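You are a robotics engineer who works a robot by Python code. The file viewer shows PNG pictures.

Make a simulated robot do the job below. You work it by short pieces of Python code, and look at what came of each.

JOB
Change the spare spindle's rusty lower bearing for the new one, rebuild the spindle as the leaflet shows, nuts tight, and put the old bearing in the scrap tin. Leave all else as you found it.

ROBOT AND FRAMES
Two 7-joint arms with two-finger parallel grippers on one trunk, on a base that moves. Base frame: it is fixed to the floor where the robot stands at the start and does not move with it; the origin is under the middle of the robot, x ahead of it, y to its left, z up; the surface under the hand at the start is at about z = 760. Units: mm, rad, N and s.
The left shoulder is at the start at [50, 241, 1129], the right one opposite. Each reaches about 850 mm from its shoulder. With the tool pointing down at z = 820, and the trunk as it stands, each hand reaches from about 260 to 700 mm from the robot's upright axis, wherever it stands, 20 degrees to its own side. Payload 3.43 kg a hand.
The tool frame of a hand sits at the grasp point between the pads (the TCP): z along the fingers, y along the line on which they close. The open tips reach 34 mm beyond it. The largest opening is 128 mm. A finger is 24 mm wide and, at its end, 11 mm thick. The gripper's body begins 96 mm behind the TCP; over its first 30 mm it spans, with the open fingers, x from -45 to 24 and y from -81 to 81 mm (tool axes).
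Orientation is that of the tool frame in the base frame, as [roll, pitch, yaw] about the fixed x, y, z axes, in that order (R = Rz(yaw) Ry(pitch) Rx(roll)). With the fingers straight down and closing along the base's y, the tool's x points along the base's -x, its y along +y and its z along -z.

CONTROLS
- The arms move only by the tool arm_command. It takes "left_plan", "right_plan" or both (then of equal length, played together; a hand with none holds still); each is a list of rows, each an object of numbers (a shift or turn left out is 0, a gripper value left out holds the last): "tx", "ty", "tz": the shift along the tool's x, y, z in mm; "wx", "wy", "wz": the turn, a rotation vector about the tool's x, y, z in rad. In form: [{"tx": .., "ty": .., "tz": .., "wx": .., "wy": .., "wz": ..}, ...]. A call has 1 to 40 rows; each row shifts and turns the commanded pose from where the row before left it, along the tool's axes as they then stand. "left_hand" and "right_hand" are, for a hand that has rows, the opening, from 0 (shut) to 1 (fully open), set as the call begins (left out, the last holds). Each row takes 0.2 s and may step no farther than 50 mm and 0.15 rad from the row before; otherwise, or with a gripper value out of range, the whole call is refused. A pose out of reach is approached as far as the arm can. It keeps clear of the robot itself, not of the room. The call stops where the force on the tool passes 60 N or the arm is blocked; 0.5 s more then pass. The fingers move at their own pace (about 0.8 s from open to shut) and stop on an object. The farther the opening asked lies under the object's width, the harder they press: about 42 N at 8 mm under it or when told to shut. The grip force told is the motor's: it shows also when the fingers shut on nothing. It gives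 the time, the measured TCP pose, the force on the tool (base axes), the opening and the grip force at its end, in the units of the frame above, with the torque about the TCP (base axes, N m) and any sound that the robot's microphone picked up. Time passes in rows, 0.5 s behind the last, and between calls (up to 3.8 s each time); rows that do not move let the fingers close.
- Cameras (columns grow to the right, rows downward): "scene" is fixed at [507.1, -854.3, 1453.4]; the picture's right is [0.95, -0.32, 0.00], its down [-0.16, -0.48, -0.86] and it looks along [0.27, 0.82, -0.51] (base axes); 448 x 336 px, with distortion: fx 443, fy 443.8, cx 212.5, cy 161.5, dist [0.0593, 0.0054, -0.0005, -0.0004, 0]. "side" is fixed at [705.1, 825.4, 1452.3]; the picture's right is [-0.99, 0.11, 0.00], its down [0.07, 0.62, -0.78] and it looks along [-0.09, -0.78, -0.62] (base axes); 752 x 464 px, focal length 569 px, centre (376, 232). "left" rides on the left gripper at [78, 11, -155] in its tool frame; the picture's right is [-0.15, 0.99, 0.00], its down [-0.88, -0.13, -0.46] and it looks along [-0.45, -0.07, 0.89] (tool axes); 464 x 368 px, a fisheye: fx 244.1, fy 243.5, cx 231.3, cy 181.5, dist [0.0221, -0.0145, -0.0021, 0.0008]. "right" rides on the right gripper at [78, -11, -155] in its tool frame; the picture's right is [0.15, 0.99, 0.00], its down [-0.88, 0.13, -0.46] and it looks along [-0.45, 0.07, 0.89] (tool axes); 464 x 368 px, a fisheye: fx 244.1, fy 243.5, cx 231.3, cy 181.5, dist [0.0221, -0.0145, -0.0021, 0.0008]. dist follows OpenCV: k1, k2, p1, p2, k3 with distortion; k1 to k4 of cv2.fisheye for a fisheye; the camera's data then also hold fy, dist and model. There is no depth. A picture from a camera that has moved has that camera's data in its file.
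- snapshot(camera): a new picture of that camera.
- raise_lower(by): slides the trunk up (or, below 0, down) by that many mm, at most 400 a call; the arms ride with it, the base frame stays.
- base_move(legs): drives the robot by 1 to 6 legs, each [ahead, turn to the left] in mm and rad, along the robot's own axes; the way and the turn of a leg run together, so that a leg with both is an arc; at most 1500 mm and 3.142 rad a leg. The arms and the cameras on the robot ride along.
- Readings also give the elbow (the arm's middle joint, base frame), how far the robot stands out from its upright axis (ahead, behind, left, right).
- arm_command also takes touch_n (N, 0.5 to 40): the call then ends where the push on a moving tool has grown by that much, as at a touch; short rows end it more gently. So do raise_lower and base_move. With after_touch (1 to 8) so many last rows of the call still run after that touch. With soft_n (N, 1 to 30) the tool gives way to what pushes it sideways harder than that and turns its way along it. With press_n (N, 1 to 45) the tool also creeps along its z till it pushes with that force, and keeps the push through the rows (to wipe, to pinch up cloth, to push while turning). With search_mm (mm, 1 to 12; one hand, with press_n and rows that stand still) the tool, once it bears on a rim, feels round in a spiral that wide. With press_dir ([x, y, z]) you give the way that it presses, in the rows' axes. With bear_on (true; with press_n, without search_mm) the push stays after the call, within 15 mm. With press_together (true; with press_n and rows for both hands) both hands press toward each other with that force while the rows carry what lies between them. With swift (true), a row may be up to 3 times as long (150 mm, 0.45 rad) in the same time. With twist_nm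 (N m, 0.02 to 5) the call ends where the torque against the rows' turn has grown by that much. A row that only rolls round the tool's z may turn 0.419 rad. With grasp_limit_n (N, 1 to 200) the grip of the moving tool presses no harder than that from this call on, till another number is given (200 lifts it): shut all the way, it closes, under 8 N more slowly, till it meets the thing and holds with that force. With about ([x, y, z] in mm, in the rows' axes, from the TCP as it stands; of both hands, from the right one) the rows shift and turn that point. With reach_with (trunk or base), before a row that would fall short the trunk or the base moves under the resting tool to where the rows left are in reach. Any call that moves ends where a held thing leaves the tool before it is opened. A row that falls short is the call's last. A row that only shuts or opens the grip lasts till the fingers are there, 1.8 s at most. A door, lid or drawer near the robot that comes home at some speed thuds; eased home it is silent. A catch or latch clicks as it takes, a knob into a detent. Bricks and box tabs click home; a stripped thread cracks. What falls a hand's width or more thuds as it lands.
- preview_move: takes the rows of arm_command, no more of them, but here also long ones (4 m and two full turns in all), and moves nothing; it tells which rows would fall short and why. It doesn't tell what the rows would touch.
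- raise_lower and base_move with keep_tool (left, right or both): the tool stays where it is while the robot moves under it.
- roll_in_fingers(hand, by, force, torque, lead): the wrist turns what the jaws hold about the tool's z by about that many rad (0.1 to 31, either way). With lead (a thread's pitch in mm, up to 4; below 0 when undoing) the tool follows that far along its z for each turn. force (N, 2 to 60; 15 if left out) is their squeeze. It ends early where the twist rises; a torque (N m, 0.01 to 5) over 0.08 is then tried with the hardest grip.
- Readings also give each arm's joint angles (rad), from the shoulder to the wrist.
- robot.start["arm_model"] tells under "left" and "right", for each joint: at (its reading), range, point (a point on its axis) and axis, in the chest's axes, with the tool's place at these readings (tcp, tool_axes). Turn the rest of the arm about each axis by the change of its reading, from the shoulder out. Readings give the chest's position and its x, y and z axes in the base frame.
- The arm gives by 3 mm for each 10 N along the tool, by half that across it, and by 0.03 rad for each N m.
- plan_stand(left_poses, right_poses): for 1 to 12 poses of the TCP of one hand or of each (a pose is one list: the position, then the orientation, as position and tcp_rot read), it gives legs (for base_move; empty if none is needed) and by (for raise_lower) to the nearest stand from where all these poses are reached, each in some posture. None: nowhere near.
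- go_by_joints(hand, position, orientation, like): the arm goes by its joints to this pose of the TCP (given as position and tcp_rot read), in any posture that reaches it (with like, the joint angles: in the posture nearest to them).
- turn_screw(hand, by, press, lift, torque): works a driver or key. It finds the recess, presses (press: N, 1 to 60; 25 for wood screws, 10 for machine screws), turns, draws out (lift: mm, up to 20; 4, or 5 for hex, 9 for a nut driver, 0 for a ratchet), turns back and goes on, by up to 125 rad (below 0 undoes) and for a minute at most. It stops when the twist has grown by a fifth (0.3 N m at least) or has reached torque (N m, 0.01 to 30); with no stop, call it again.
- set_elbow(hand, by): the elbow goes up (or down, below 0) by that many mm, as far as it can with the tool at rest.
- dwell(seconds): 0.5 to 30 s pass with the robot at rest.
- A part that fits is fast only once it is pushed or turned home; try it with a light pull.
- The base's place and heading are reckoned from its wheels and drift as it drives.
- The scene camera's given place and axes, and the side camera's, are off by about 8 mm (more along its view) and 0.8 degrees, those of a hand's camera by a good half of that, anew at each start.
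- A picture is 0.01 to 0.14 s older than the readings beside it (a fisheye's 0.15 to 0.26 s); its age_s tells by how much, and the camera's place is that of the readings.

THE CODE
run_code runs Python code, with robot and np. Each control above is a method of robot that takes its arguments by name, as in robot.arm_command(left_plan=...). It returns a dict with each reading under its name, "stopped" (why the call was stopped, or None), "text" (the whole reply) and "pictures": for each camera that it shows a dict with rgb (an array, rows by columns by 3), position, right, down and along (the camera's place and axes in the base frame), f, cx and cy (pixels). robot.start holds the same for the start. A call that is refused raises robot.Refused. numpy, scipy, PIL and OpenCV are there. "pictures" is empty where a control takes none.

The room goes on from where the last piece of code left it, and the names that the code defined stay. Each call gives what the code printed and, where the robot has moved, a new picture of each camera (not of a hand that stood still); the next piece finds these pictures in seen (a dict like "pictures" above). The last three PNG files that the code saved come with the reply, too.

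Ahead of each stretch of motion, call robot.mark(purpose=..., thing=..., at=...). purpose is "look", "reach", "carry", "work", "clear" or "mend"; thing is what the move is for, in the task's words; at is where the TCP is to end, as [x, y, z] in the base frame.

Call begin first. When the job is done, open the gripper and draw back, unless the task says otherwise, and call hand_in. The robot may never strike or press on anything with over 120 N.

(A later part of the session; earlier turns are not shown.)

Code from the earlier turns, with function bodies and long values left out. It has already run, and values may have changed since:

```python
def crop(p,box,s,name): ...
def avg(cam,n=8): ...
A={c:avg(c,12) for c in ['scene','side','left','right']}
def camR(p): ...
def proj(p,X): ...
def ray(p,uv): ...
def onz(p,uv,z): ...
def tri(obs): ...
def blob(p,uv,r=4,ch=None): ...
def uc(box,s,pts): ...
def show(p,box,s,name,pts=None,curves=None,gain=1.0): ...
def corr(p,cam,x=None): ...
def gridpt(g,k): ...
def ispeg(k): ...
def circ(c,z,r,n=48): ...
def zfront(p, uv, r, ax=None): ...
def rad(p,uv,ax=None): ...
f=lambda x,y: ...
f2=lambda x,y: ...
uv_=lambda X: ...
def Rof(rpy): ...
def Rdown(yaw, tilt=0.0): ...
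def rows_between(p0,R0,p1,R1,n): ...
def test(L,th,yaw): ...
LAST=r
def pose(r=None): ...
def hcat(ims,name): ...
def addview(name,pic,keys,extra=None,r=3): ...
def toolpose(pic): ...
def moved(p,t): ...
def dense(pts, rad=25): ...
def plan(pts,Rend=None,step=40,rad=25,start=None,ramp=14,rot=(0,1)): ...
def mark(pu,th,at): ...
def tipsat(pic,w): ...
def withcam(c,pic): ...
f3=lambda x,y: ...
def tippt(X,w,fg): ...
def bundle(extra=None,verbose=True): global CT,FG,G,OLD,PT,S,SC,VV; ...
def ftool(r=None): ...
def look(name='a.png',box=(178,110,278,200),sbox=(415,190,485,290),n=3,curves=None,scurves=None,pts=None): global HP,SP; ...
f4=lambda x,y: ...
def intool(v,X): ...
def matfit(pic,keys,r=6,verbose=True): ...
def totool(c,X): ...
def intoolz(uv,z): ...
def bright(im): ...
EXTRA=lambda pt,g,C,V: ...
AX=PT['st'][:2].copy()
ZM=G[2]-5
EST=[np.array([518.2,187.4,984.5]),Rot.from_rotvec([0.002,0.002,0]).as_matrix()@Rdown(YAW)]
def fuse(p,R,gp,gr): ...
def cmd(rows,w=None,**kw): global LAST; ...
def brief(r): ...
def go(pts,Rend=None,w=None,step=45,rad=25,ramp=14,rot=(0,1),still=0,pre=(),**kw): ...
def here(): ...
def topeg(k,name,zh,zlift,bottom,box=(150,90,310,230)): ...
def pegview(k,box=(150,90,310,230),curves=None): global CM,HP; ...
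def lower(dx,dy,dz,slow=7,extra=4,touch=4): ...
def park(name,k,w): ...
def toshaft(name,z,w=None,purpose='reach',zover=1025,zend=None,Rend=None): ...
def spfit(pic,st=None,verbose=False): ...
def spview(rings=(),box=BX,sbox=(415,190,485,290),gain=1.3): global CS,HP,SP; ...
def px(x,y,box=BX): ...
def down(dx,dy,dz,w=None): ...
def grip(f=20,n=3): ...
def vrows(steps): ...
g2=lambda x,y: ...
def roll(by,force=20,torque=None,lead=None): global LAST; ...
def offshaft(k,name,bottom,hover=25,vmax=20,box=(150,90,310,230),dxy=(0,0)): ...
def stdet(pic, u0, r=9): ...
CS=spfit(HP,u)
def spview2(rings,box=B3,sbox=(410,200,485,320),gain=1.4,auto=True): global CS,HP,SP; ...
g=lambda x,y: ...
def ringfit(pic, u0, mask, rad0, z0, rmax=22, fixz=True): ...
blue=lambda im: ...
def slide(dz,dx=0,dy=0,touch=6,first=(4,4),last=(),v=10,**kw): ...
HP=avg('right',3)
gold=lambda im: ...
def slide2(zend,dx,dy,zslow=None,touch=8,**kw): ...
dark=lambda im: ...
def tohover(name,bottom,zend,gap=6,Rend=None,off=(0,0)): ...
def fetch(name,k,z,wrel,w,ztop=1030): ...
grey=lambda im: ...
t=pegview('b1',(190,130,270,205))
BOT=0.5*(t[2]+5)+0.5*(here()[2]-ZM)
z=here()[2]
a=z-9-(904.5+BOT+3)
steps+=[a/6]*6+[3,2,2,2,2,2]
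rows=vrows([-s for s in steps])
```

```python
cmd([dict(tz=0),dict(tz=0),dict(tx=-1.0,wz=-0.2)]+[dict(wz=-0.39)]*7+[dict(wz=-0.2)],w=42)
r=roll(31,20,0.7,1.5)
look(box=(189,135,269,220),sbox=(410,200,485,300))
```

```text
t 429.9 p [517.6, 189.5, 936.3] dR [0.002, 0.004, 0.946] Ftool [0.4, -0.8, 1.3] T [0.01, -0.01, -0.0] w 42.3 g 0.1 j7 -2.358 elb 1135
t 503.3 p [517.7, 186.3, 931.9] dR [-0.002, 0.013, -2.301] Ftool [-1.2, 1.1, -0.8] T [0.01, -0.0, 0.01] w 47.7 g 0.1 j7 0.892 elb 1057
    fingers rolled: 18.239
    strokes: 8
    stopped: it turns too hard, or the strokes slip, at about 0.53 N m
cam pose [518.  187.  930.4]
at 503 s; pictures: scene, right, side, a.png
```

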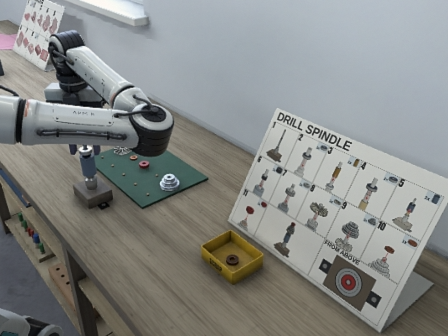

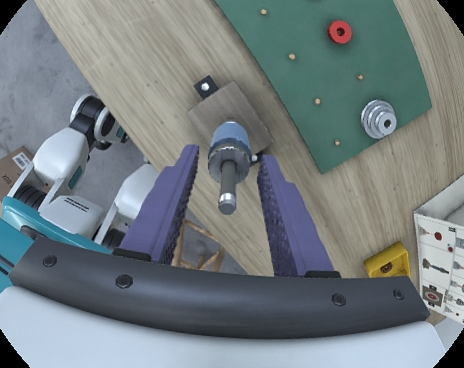

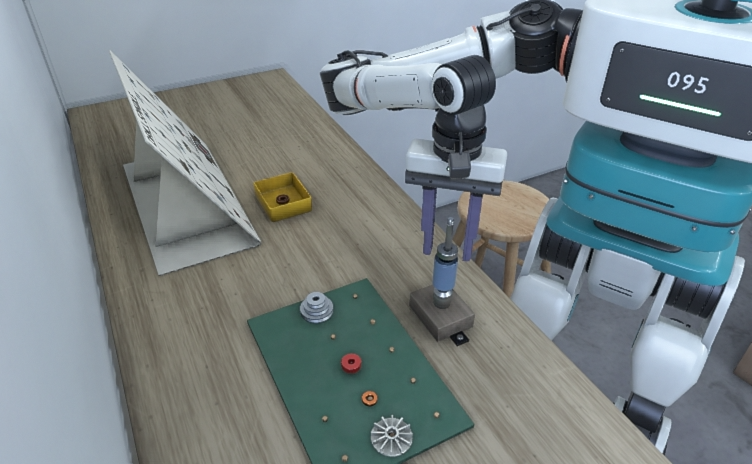

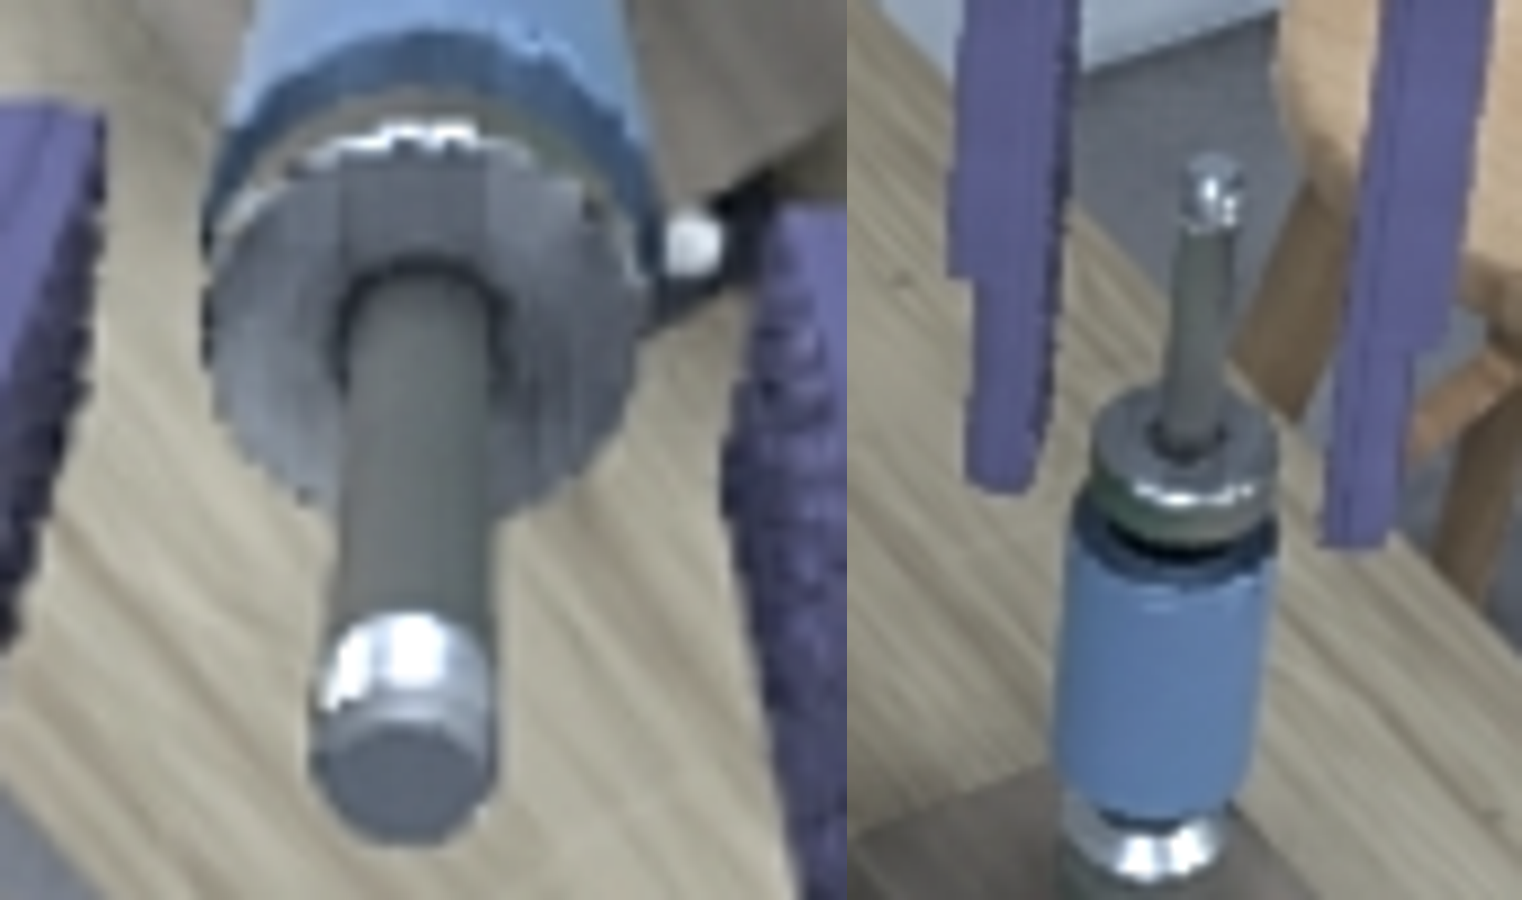

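```python
mark('work','grey ring nut',here())
cmd([dict(tz=0)]*3,w=0,grasp_limit_n=200)
r=cmd([dict(wz=0.04)]*8,twist_nm=0.8)
look(box=(189,135,269,220),sbox=(410,200,485,300))
```

```text
t 504.5 p [517.7, 186.3, 931.9] dR [-0.002, 0.013, -2.301] Ftool [-0.4, 1.2, 0.3] T [-0.02, -0.02, -0.02] w 30.8 g 42.2 j7 0.892 elb 1057
t 506.9 p [518.3, 187.0, 931.2] dR [0.001, 0.013, -2.605] Ftool [-3.0, -1.5, -1.0] T [0.02, -0.07, -0.48] w 30.5 g 41.4 j7 1.201 elb 1091
cam pose [516.5 186.  930.6]
at 507 s; pictures: scene, right, side, a.png
```

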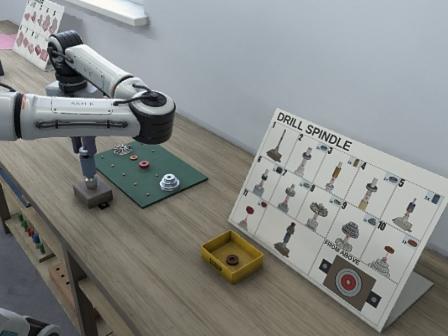

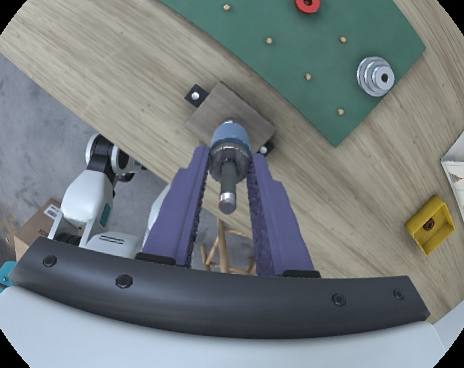

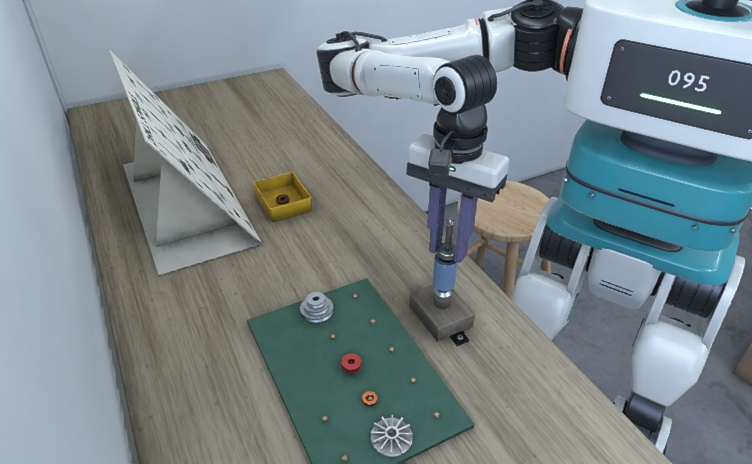

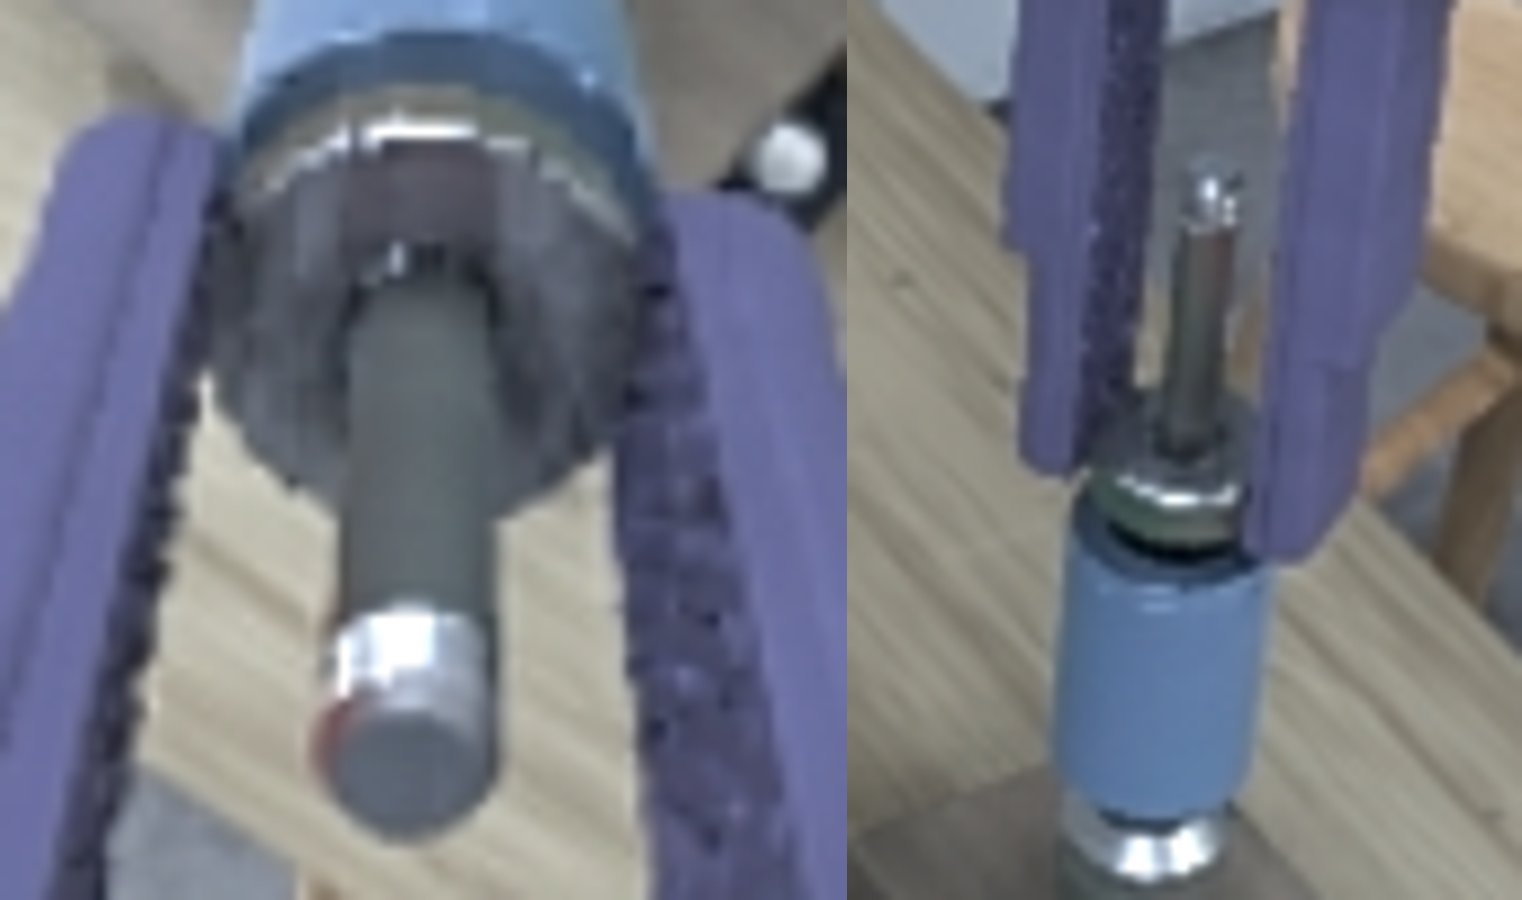

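```python
FREE=['a0','a1','a2','a3','a4','b1','c3','c4']
p=here(); P=gridpt(G,'b4')
mark('clear','grey ring nut',[p[0],p[1],1030]); cmd([dict(tz=0)],w=46)
mark('reach','fan',[*P[:2],801])
go([[p[0],p[1],1035],[*P[:2],985],[*P[:2],818]],w=68,rad=[20,100],ramp=12,still=1,rot=(0.02,0.82))
t=pegview('b4',(170,105,290,210)); print(EST[0],toolpose(HP)[0]); zt=t[2]+5
show(HP,(170,105,290,210),9,'a.png',None,[proj(CT,circ((0,0),zt-2,28)),proj(CT,circ((0,0),zt-12,6.6))],gain=1.2); print(zt)
```

```text
t 507.7 p [518.7, 186.6, 930.9] dR [-0.0, 0.009, -2.615] Ftool [-0.6, -0.3, 1.2] T [0.03, 0.02, 0.0] w 46.1 g 0.0 j7 1.208 elb 1091
t 513.4 p [630.4, 404.8, 817.3] dR [-0.001, -0.001, -0.003] Ftool [-0.7, -0.9, -0.5] T [-0.02, -0.01, 0.02] w 68.2 g 0.1 j7 -1.957 elb 1088
matfit res {'a1': 0.1, 'a2': 0.1, 'a3': 0.1, 'a4': 0.1, 'b1': 0.1, 'c3': 6.3, 'c4': 0.0}
peg in tool [ 0.6   0.24 49.65] up [-0.001 -0.002 -1.   ]
[629.94278723 404.22644946 817.72      ] [630.82274453 403.35031569 819.22060382]
54.646993513462405
at 513 s; pictures: scene, right, side, a.png
```

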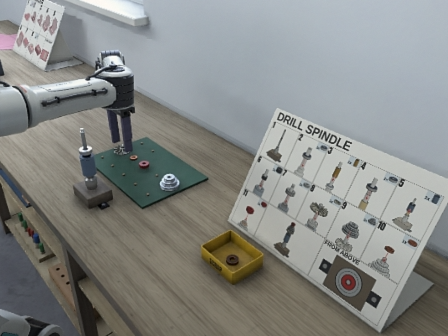

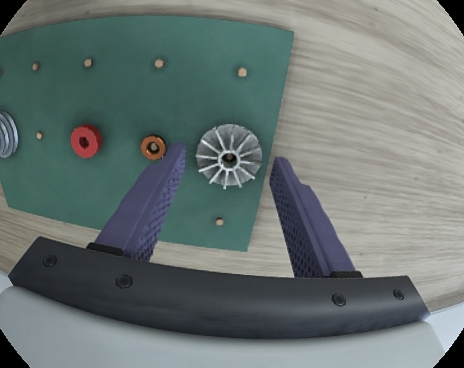

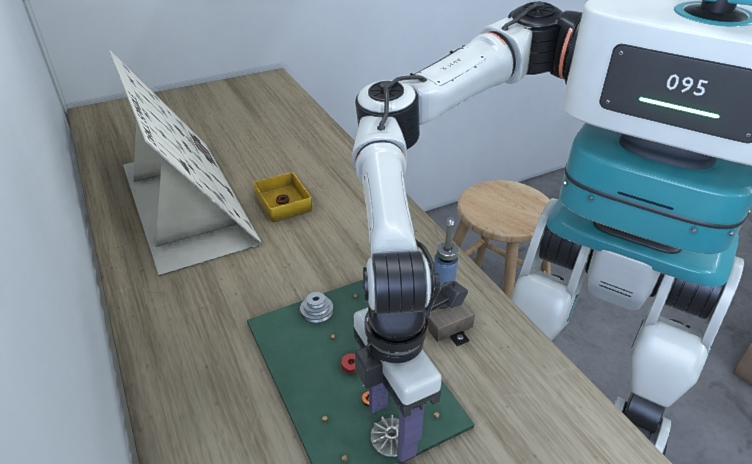

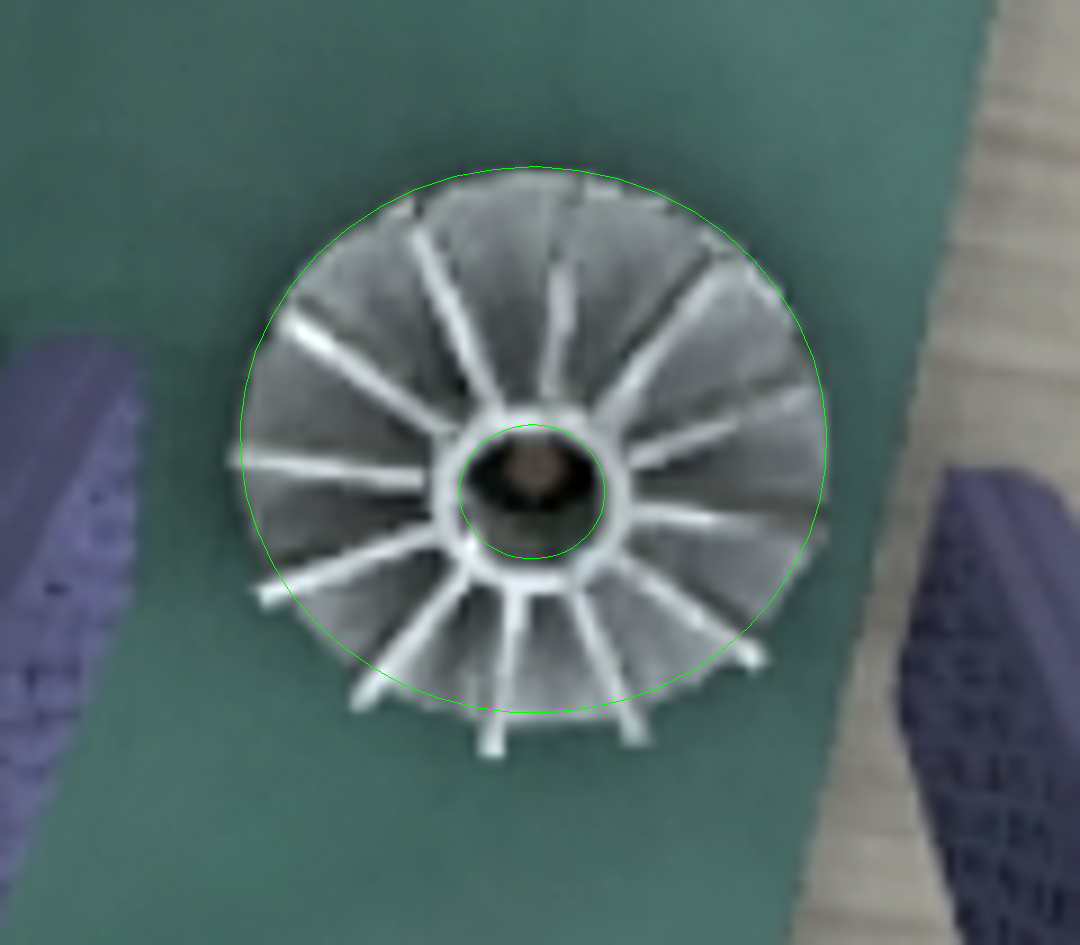

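```python
import inspect
print(here(), FREE)
```

```text
[629.94278723 404.22644946 817.72      ] ['a0', 'a1', 'a2', 'a3', 'a4', 'b1', 'c3', 'c4']
at 513 s; pictures: none, as the robot has not moved
```

```python
mark('reach','fan',[630,404,801.2])
r=down(-0.5,0,16.4)
r=grip(18)
print(here())
t=pegview('b4',box=(130,60,330,250))
print(t, 0.5*(t[2]+5)+0.5*(here()[2]-ZM))
```

```text
t 514.1 p [630.6, 404.4, 801.2] dR [0.001, -0.001, -0.003] Ftool [-0.4, -0.0, -2.0] T [-0.02, -0.02, 0.0] w 68.2 g 0.0 j7 -1.963 elb 1081
t 515.9 p [630.8, 404.0, 801.2] dR [0.001, -0.001, -0.003] Ftool [0.1, -0.7, -3.5] T [0.05, 0.02, 0.03] w 54.8 g 16.6 j7 -1.963 elb 1081
[630.61322094 404.23983438 801.24322717]
matfit res {'a1': 0.1, 'a2': 0.1, 'a3': 0.2, 'a4': 0.2, 'b1': 0.0, 'c3': 4.0, 'c4': 0.0}
peg in tool [ 0.35  0.59 30.99] up [-0.001 -0.001 -1.   ]
[ 0.35111397  0.59158216 30.98977027] 36.19187568581361
at 516 s; pictures: scene, right, side, a.png
```

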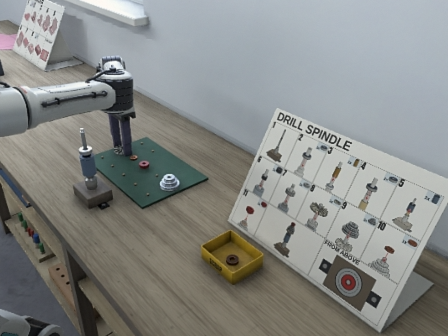

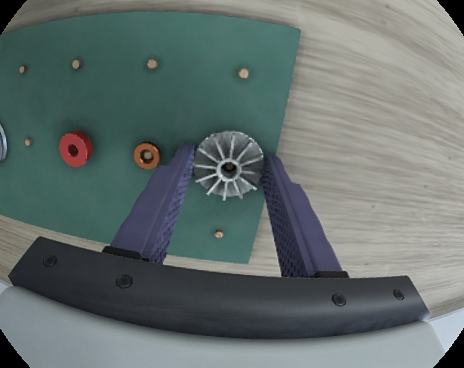

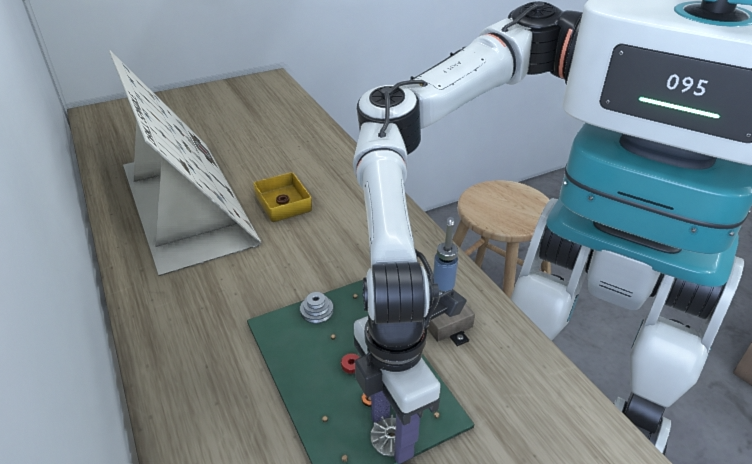

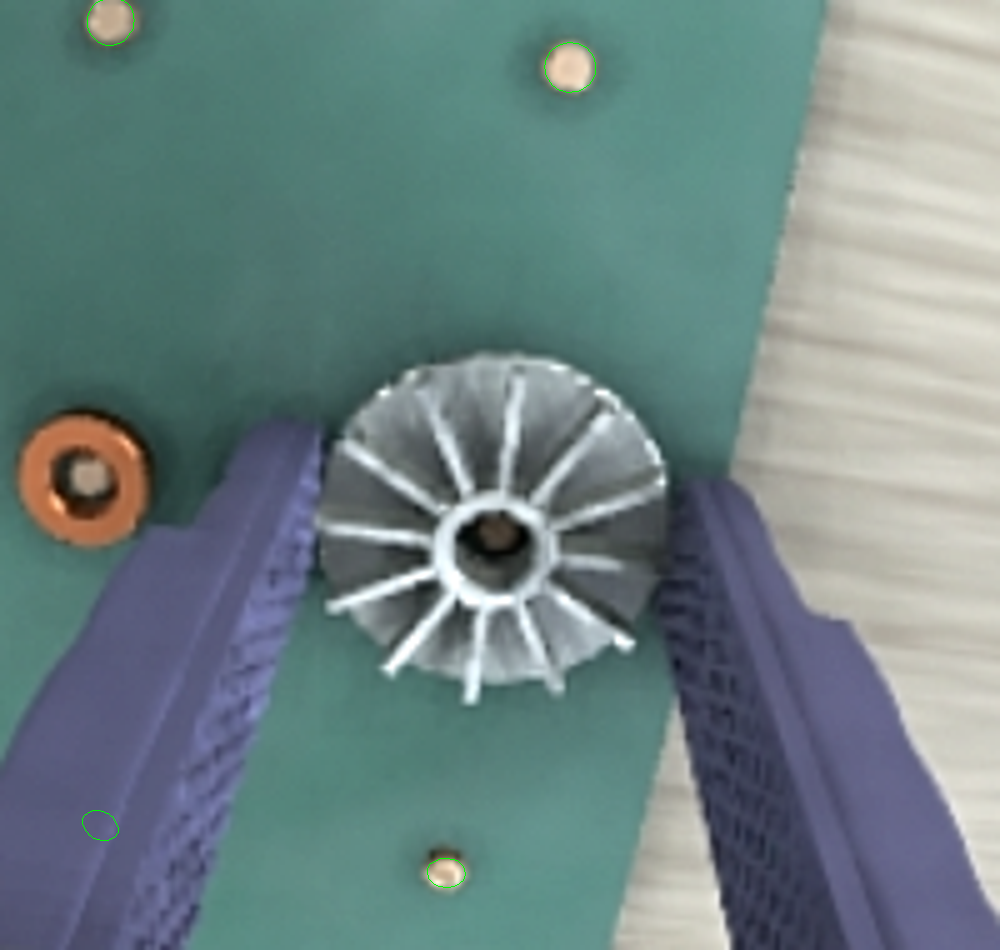

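```python
BOT=36.2
box=(130,60,330,250)
print(intoolz(uc(box,5,(494,550)),BOT-12), intoolz(uc(box,5,(492,517)),BOT-1))
c=intoolz(uc(box,5,(494,550)),BOT-12)
box=(205,145,255,195)
show(HP,box,20,'a.png',None,[proj(CT,circ(c[:2],BOT-12,6.5)),proj(CT,circ(c[:2],BOT-12,9.3)),proj(CT,circ(c[:2],BOT,6.5))],gain=1.1)
```

```text
[-0.81778617  0.05074486 24.2       ] [-0.15975893 -0.48668844 35.2       ]
at 516 s; pictures: a.png
```

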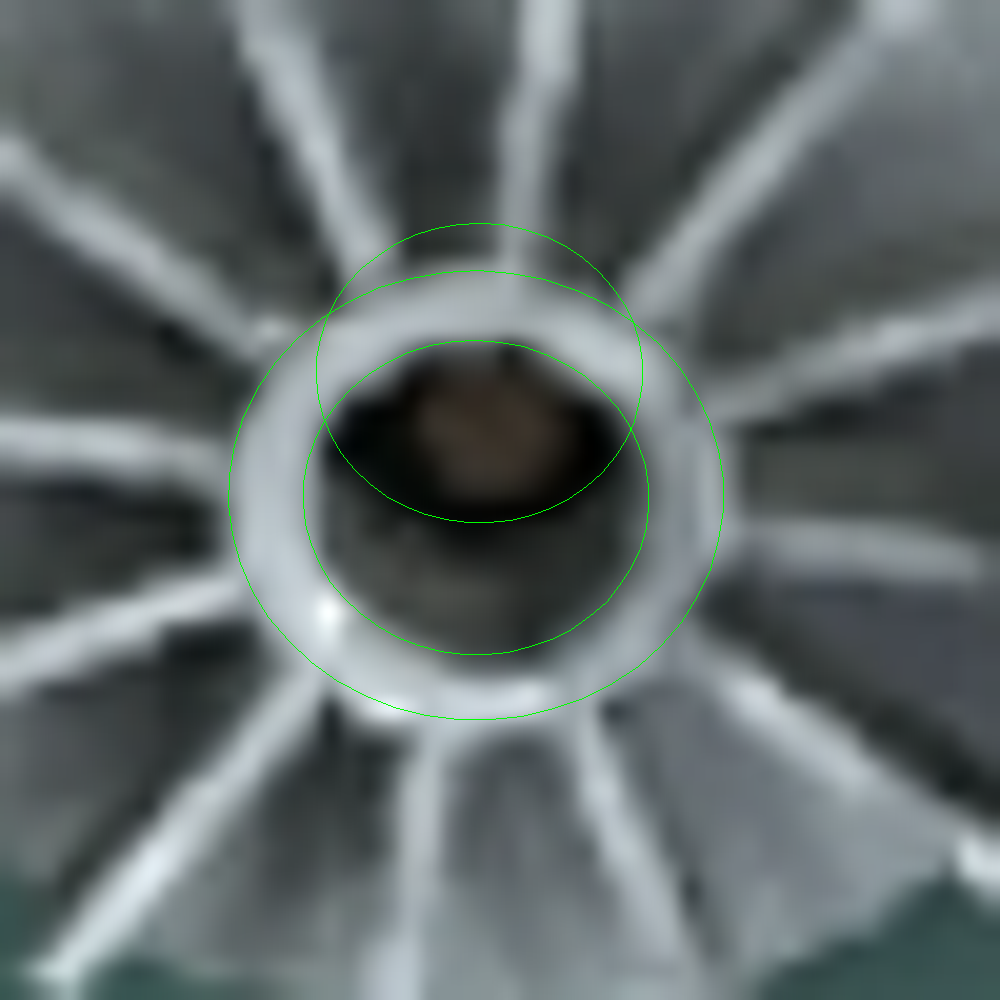

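```python
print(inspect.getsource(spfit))
OFF=(-0.9,0.1)
r=tohover('fan',BOT,905+BOT,off=OFF)
FREE.append('b4')
t=spview2([],box=(150,90,310,240),auto=False); print(t)
```

```text
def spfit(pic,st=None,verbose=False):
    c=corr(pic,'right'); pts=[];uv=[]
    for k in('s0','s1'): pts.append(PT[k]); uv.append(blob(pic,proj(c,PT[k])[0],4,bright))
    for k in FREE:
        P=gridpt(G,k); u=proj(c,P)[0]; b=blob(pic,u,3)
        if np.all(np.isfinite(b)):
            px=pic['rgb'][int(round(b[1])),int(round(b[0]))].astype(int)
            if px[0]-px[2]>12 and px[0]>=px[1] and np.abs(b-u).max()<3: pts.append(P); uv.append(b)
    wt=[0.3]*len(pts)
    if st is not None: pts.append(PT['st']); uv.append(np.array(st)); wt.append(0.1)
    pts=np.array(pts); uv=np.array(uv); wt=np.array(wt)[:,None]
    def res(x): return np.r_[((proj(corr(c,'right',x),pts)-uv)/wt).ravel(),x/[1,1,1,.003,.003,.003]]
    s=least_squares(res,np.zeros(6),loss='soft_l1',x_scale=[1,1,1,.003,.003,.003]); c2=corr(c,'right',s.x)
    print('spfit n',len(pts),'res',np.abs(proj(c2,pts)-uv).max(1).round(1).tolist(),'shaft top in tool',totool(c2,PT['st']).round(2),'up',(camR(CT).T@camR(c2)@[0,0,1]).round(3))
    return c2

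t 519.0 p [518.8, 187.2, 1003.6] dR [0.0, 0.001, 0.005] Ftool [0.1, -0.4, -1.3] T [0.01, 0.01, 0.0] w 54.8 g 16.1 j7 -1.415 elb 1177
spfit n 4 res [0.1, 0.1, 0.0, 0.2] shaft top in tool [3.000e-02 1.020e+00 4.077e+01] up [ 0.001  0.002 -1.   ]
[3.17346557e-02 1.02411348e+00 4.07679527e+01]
at 519 s; pictures: scene, right, side, a.png
```

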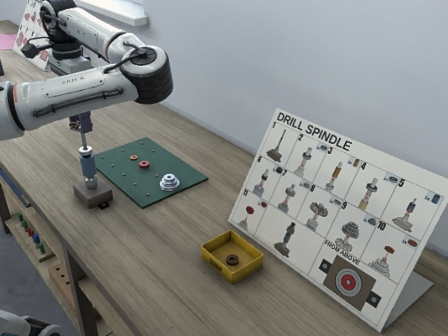

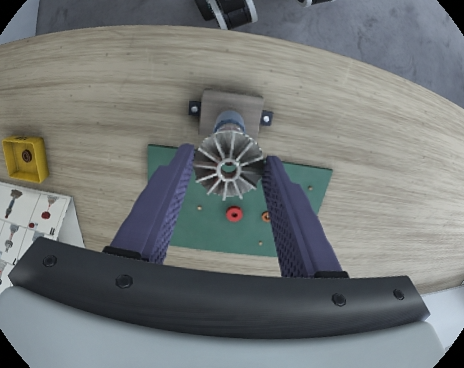

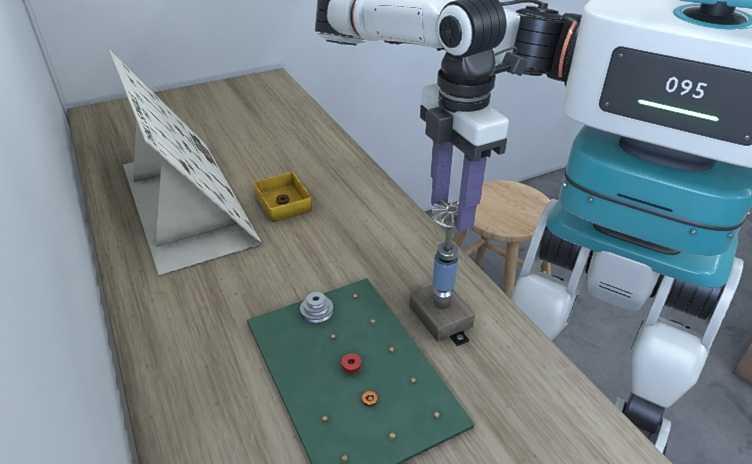

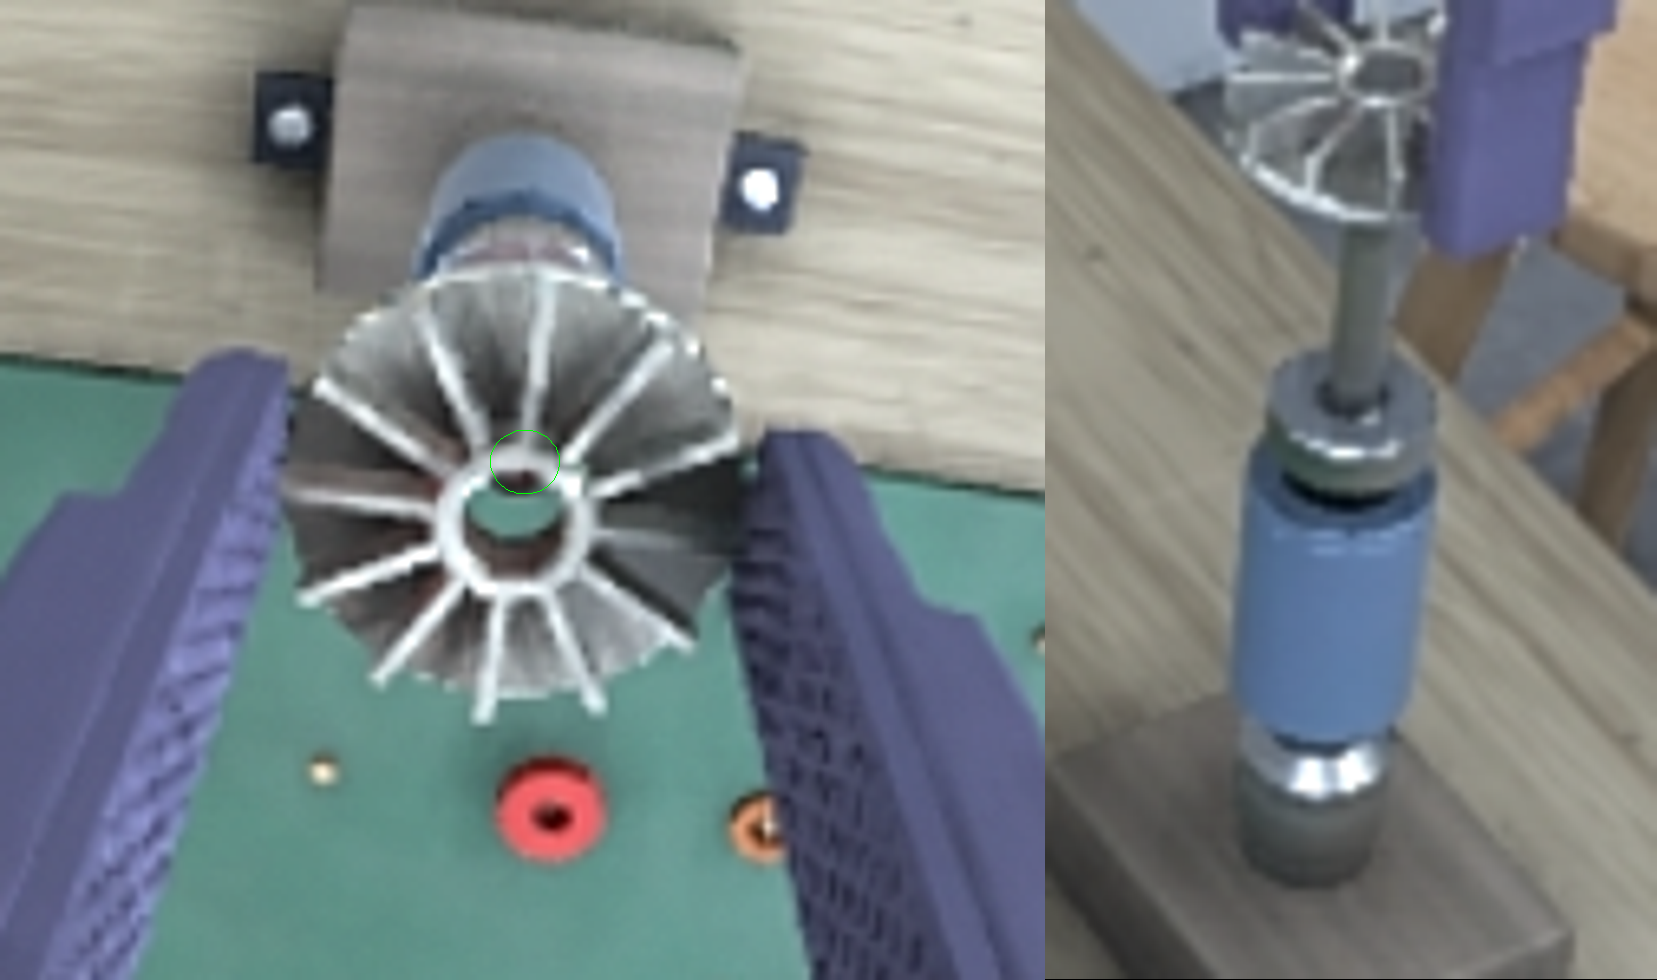

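```python
r=slide2(905+BOT-3.5,0.8,0.85)
print(r['stopped'], here()[2]-BOT)
look(box=(150,90,310,240),sbox=(410,200,485,320))
```

```text
t 522.9 p [516.0, 188.1, 942.3] dR [0.001, -0.001, 0.005] Ftool [-0.0, 0.0, -1.0] T [0.03, -0.01, 0.01] w 54.8 g 16.4 j7 -1.414 elb 1151
    stopped in row 11 (right hand): the force on the tool changed by as much as was asked; the commanded pose now lies on the row's line, as far along as the tool got
stopped in row 11 (right hand): the force on the tool changed by as much as was asked; the commanded pose now lies on the row's line, as far along as the tool got 906.0999999999999
cam pose [516.2 187.9 943.4]
at 523 s; pictures: scene, right, side, a.png
```

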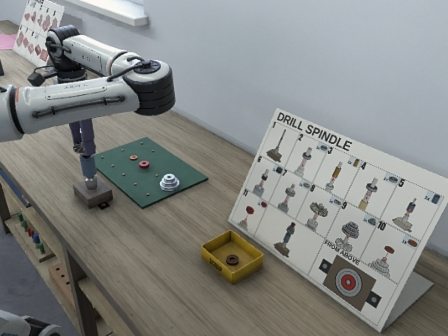

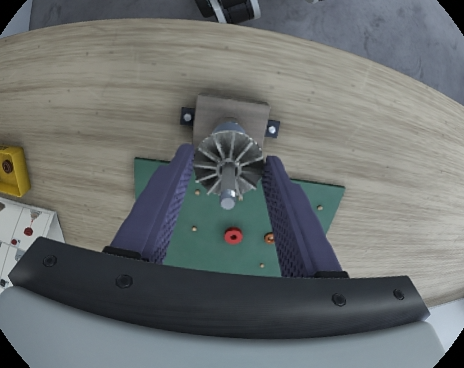

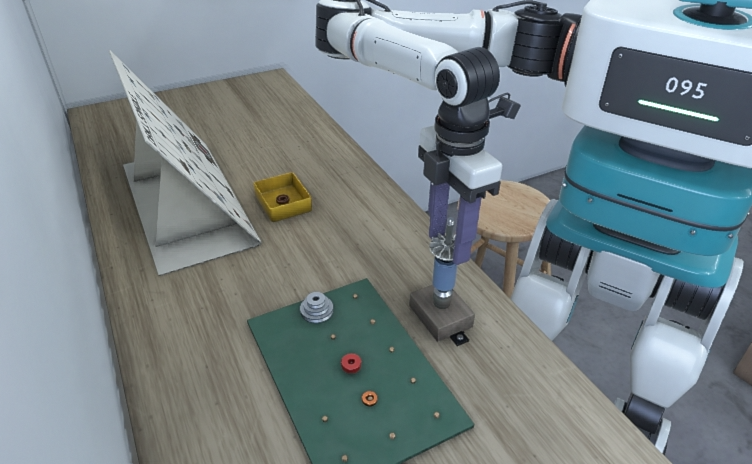

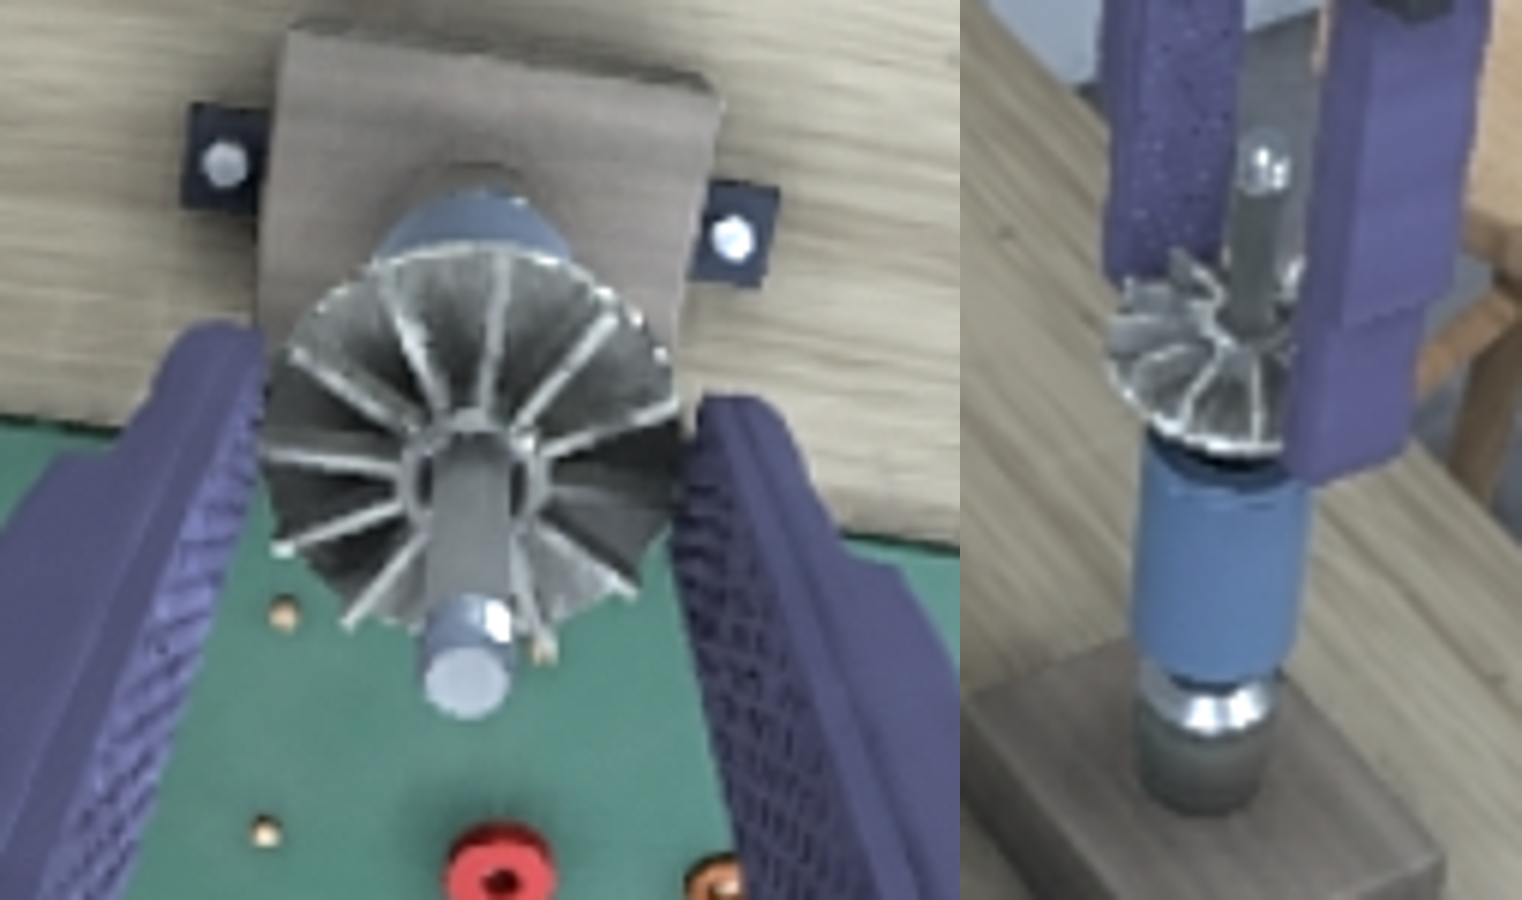

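```python
r=fetch('pulley','b0',838,68,44)
t=pegview('b0',box=(140,70,320,240))
SP=avg('side',3)
hcat([show(A['side'],(410,200,485,345),7,None),show(SP,(410,200,485,345),7,None)],'b.png')
```

```text
t 523.6 p [516.0, 188.1, 942.3] dR [0.001, -0.001, 0.005] Ftool [0.3, -1.2, 0.3] T [-0.0, 0.0, -0.03] w 68.2 g 0.0 j7 -1.414 elb 1151
t 526.4 p [721.9, 161.3, 837.3] dR [-0.002, -0.005, -0.0] Ftool [-0.1, -0.4, -0.7] T [0.02, 0.02, -0.02] w 44.1 g 0.1 j7 -2.128 elb 1116
matfit res {'a0': 0.2, 'a1': 0.0, 'a2': 0.1, 'a3': 0.2, 'b1': 0.2, 'c3': 0.0, 'c4': 0.1, 'b4': 0.0}
peg in tool [ 1.63  1.12 70.22] up [-0.004 -0.007 -1.   ]
at 526 s; pictures: scene, right, side, a.png, b.png
```

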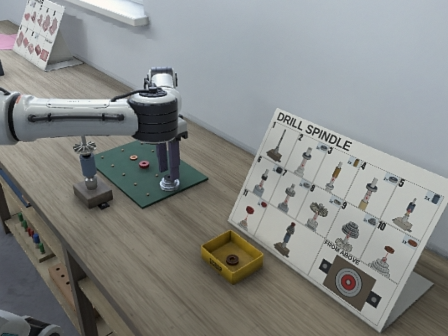

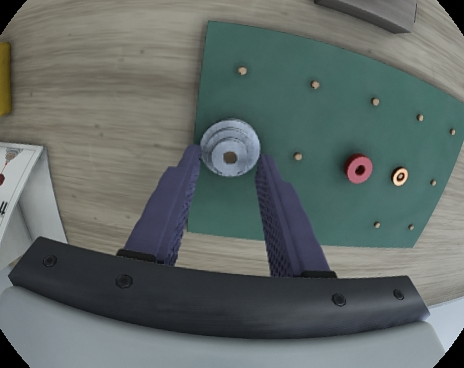

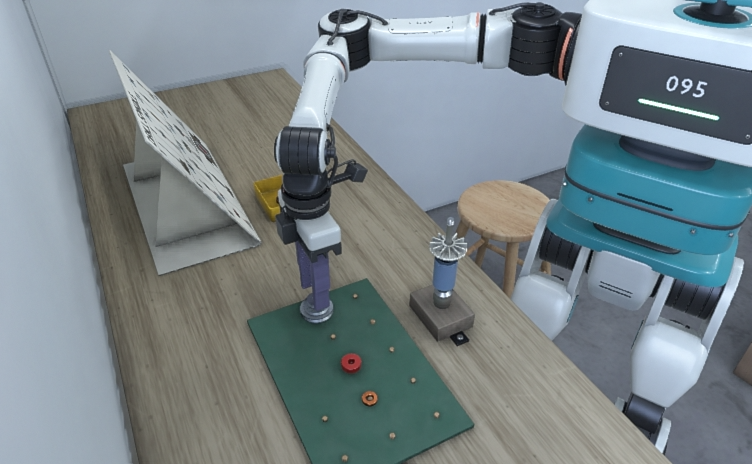

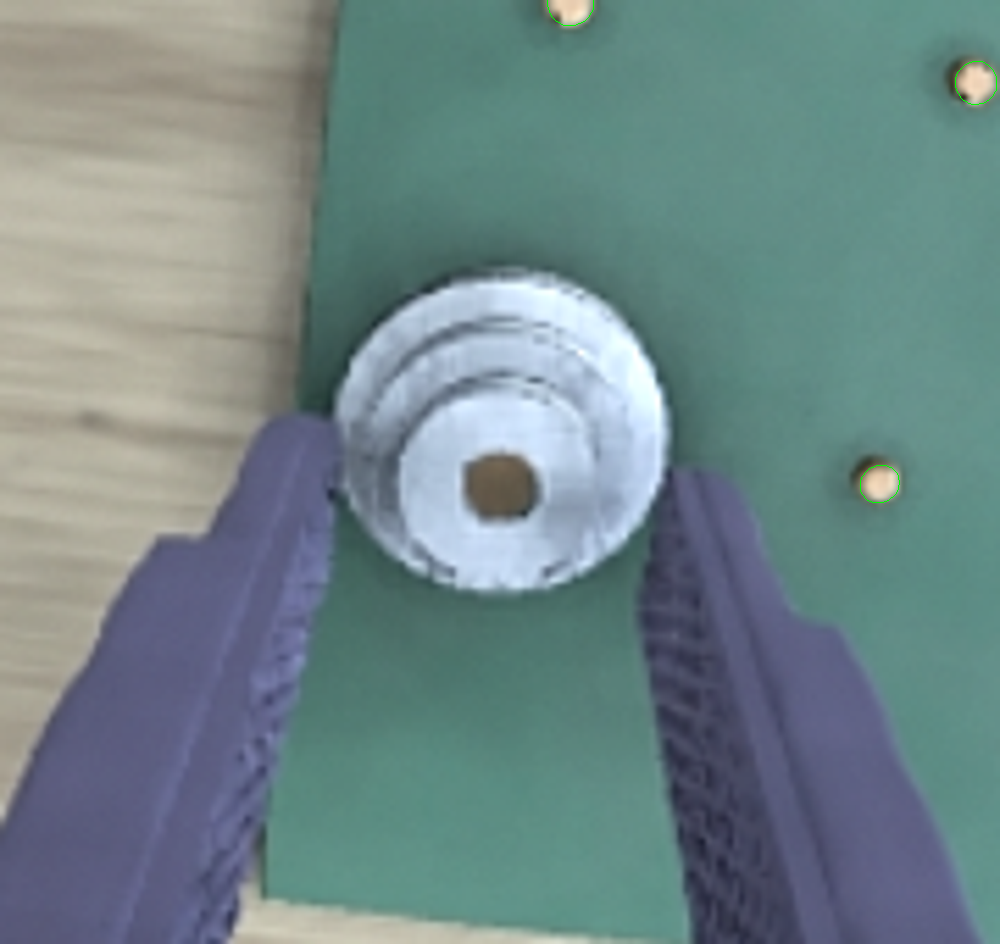

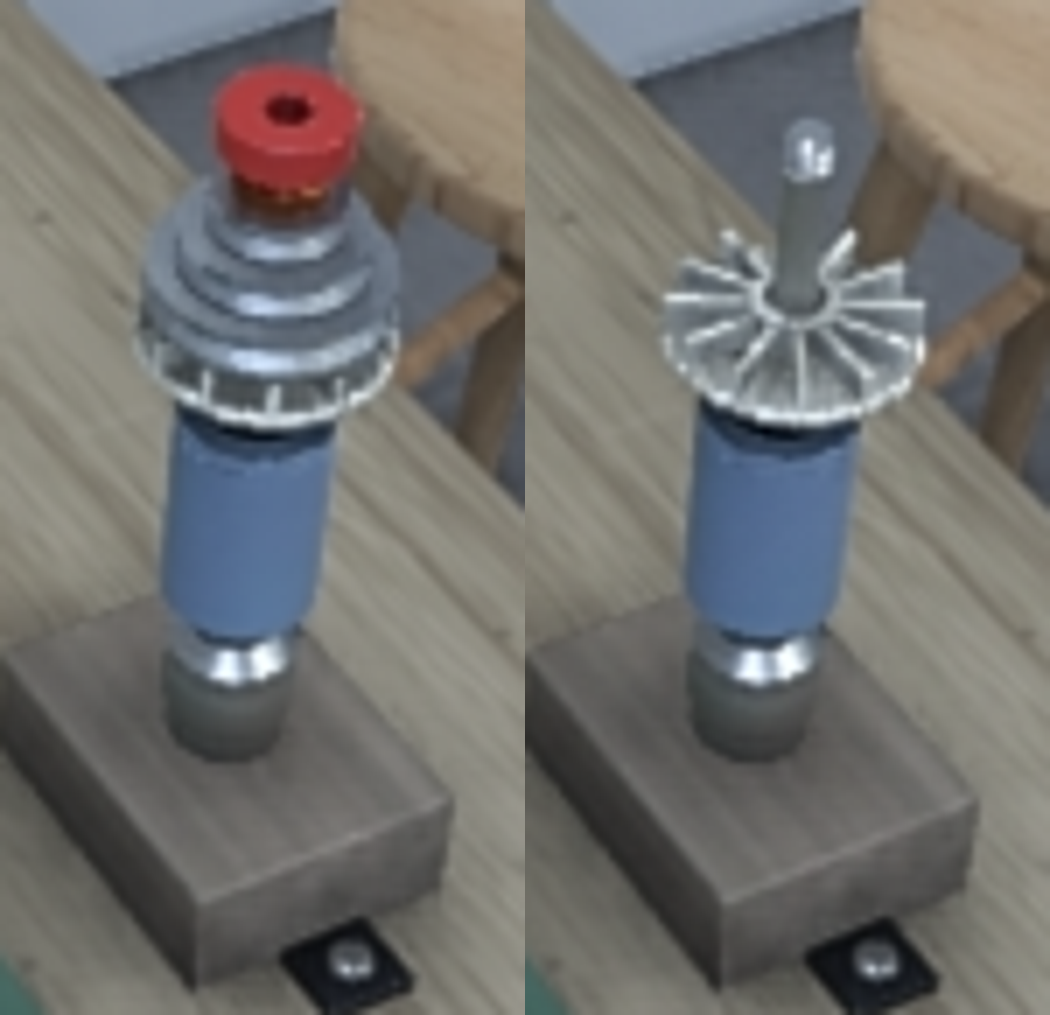

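```python
box=(140,70,320,240)
zt=t[2]+5-30
c=intoolz(uc(box,1000/180,(502,487)),zt); print(c)
box=(195,110,265,185)
show(HP,box,13,'a.png',None,[proj(CT,circ(c[:2],zt,5.5)),proj(CT,circ(c[:2],zt,15)),proj(CT,circ(c[:2],zt+10,21.5)),proj(CT,circ(c[:2],zt+20,28))],gain=1.1)
```

```text
[ 0.96784776  0.85929697 45.22103217]
at 526 s; pictures: a.png
```

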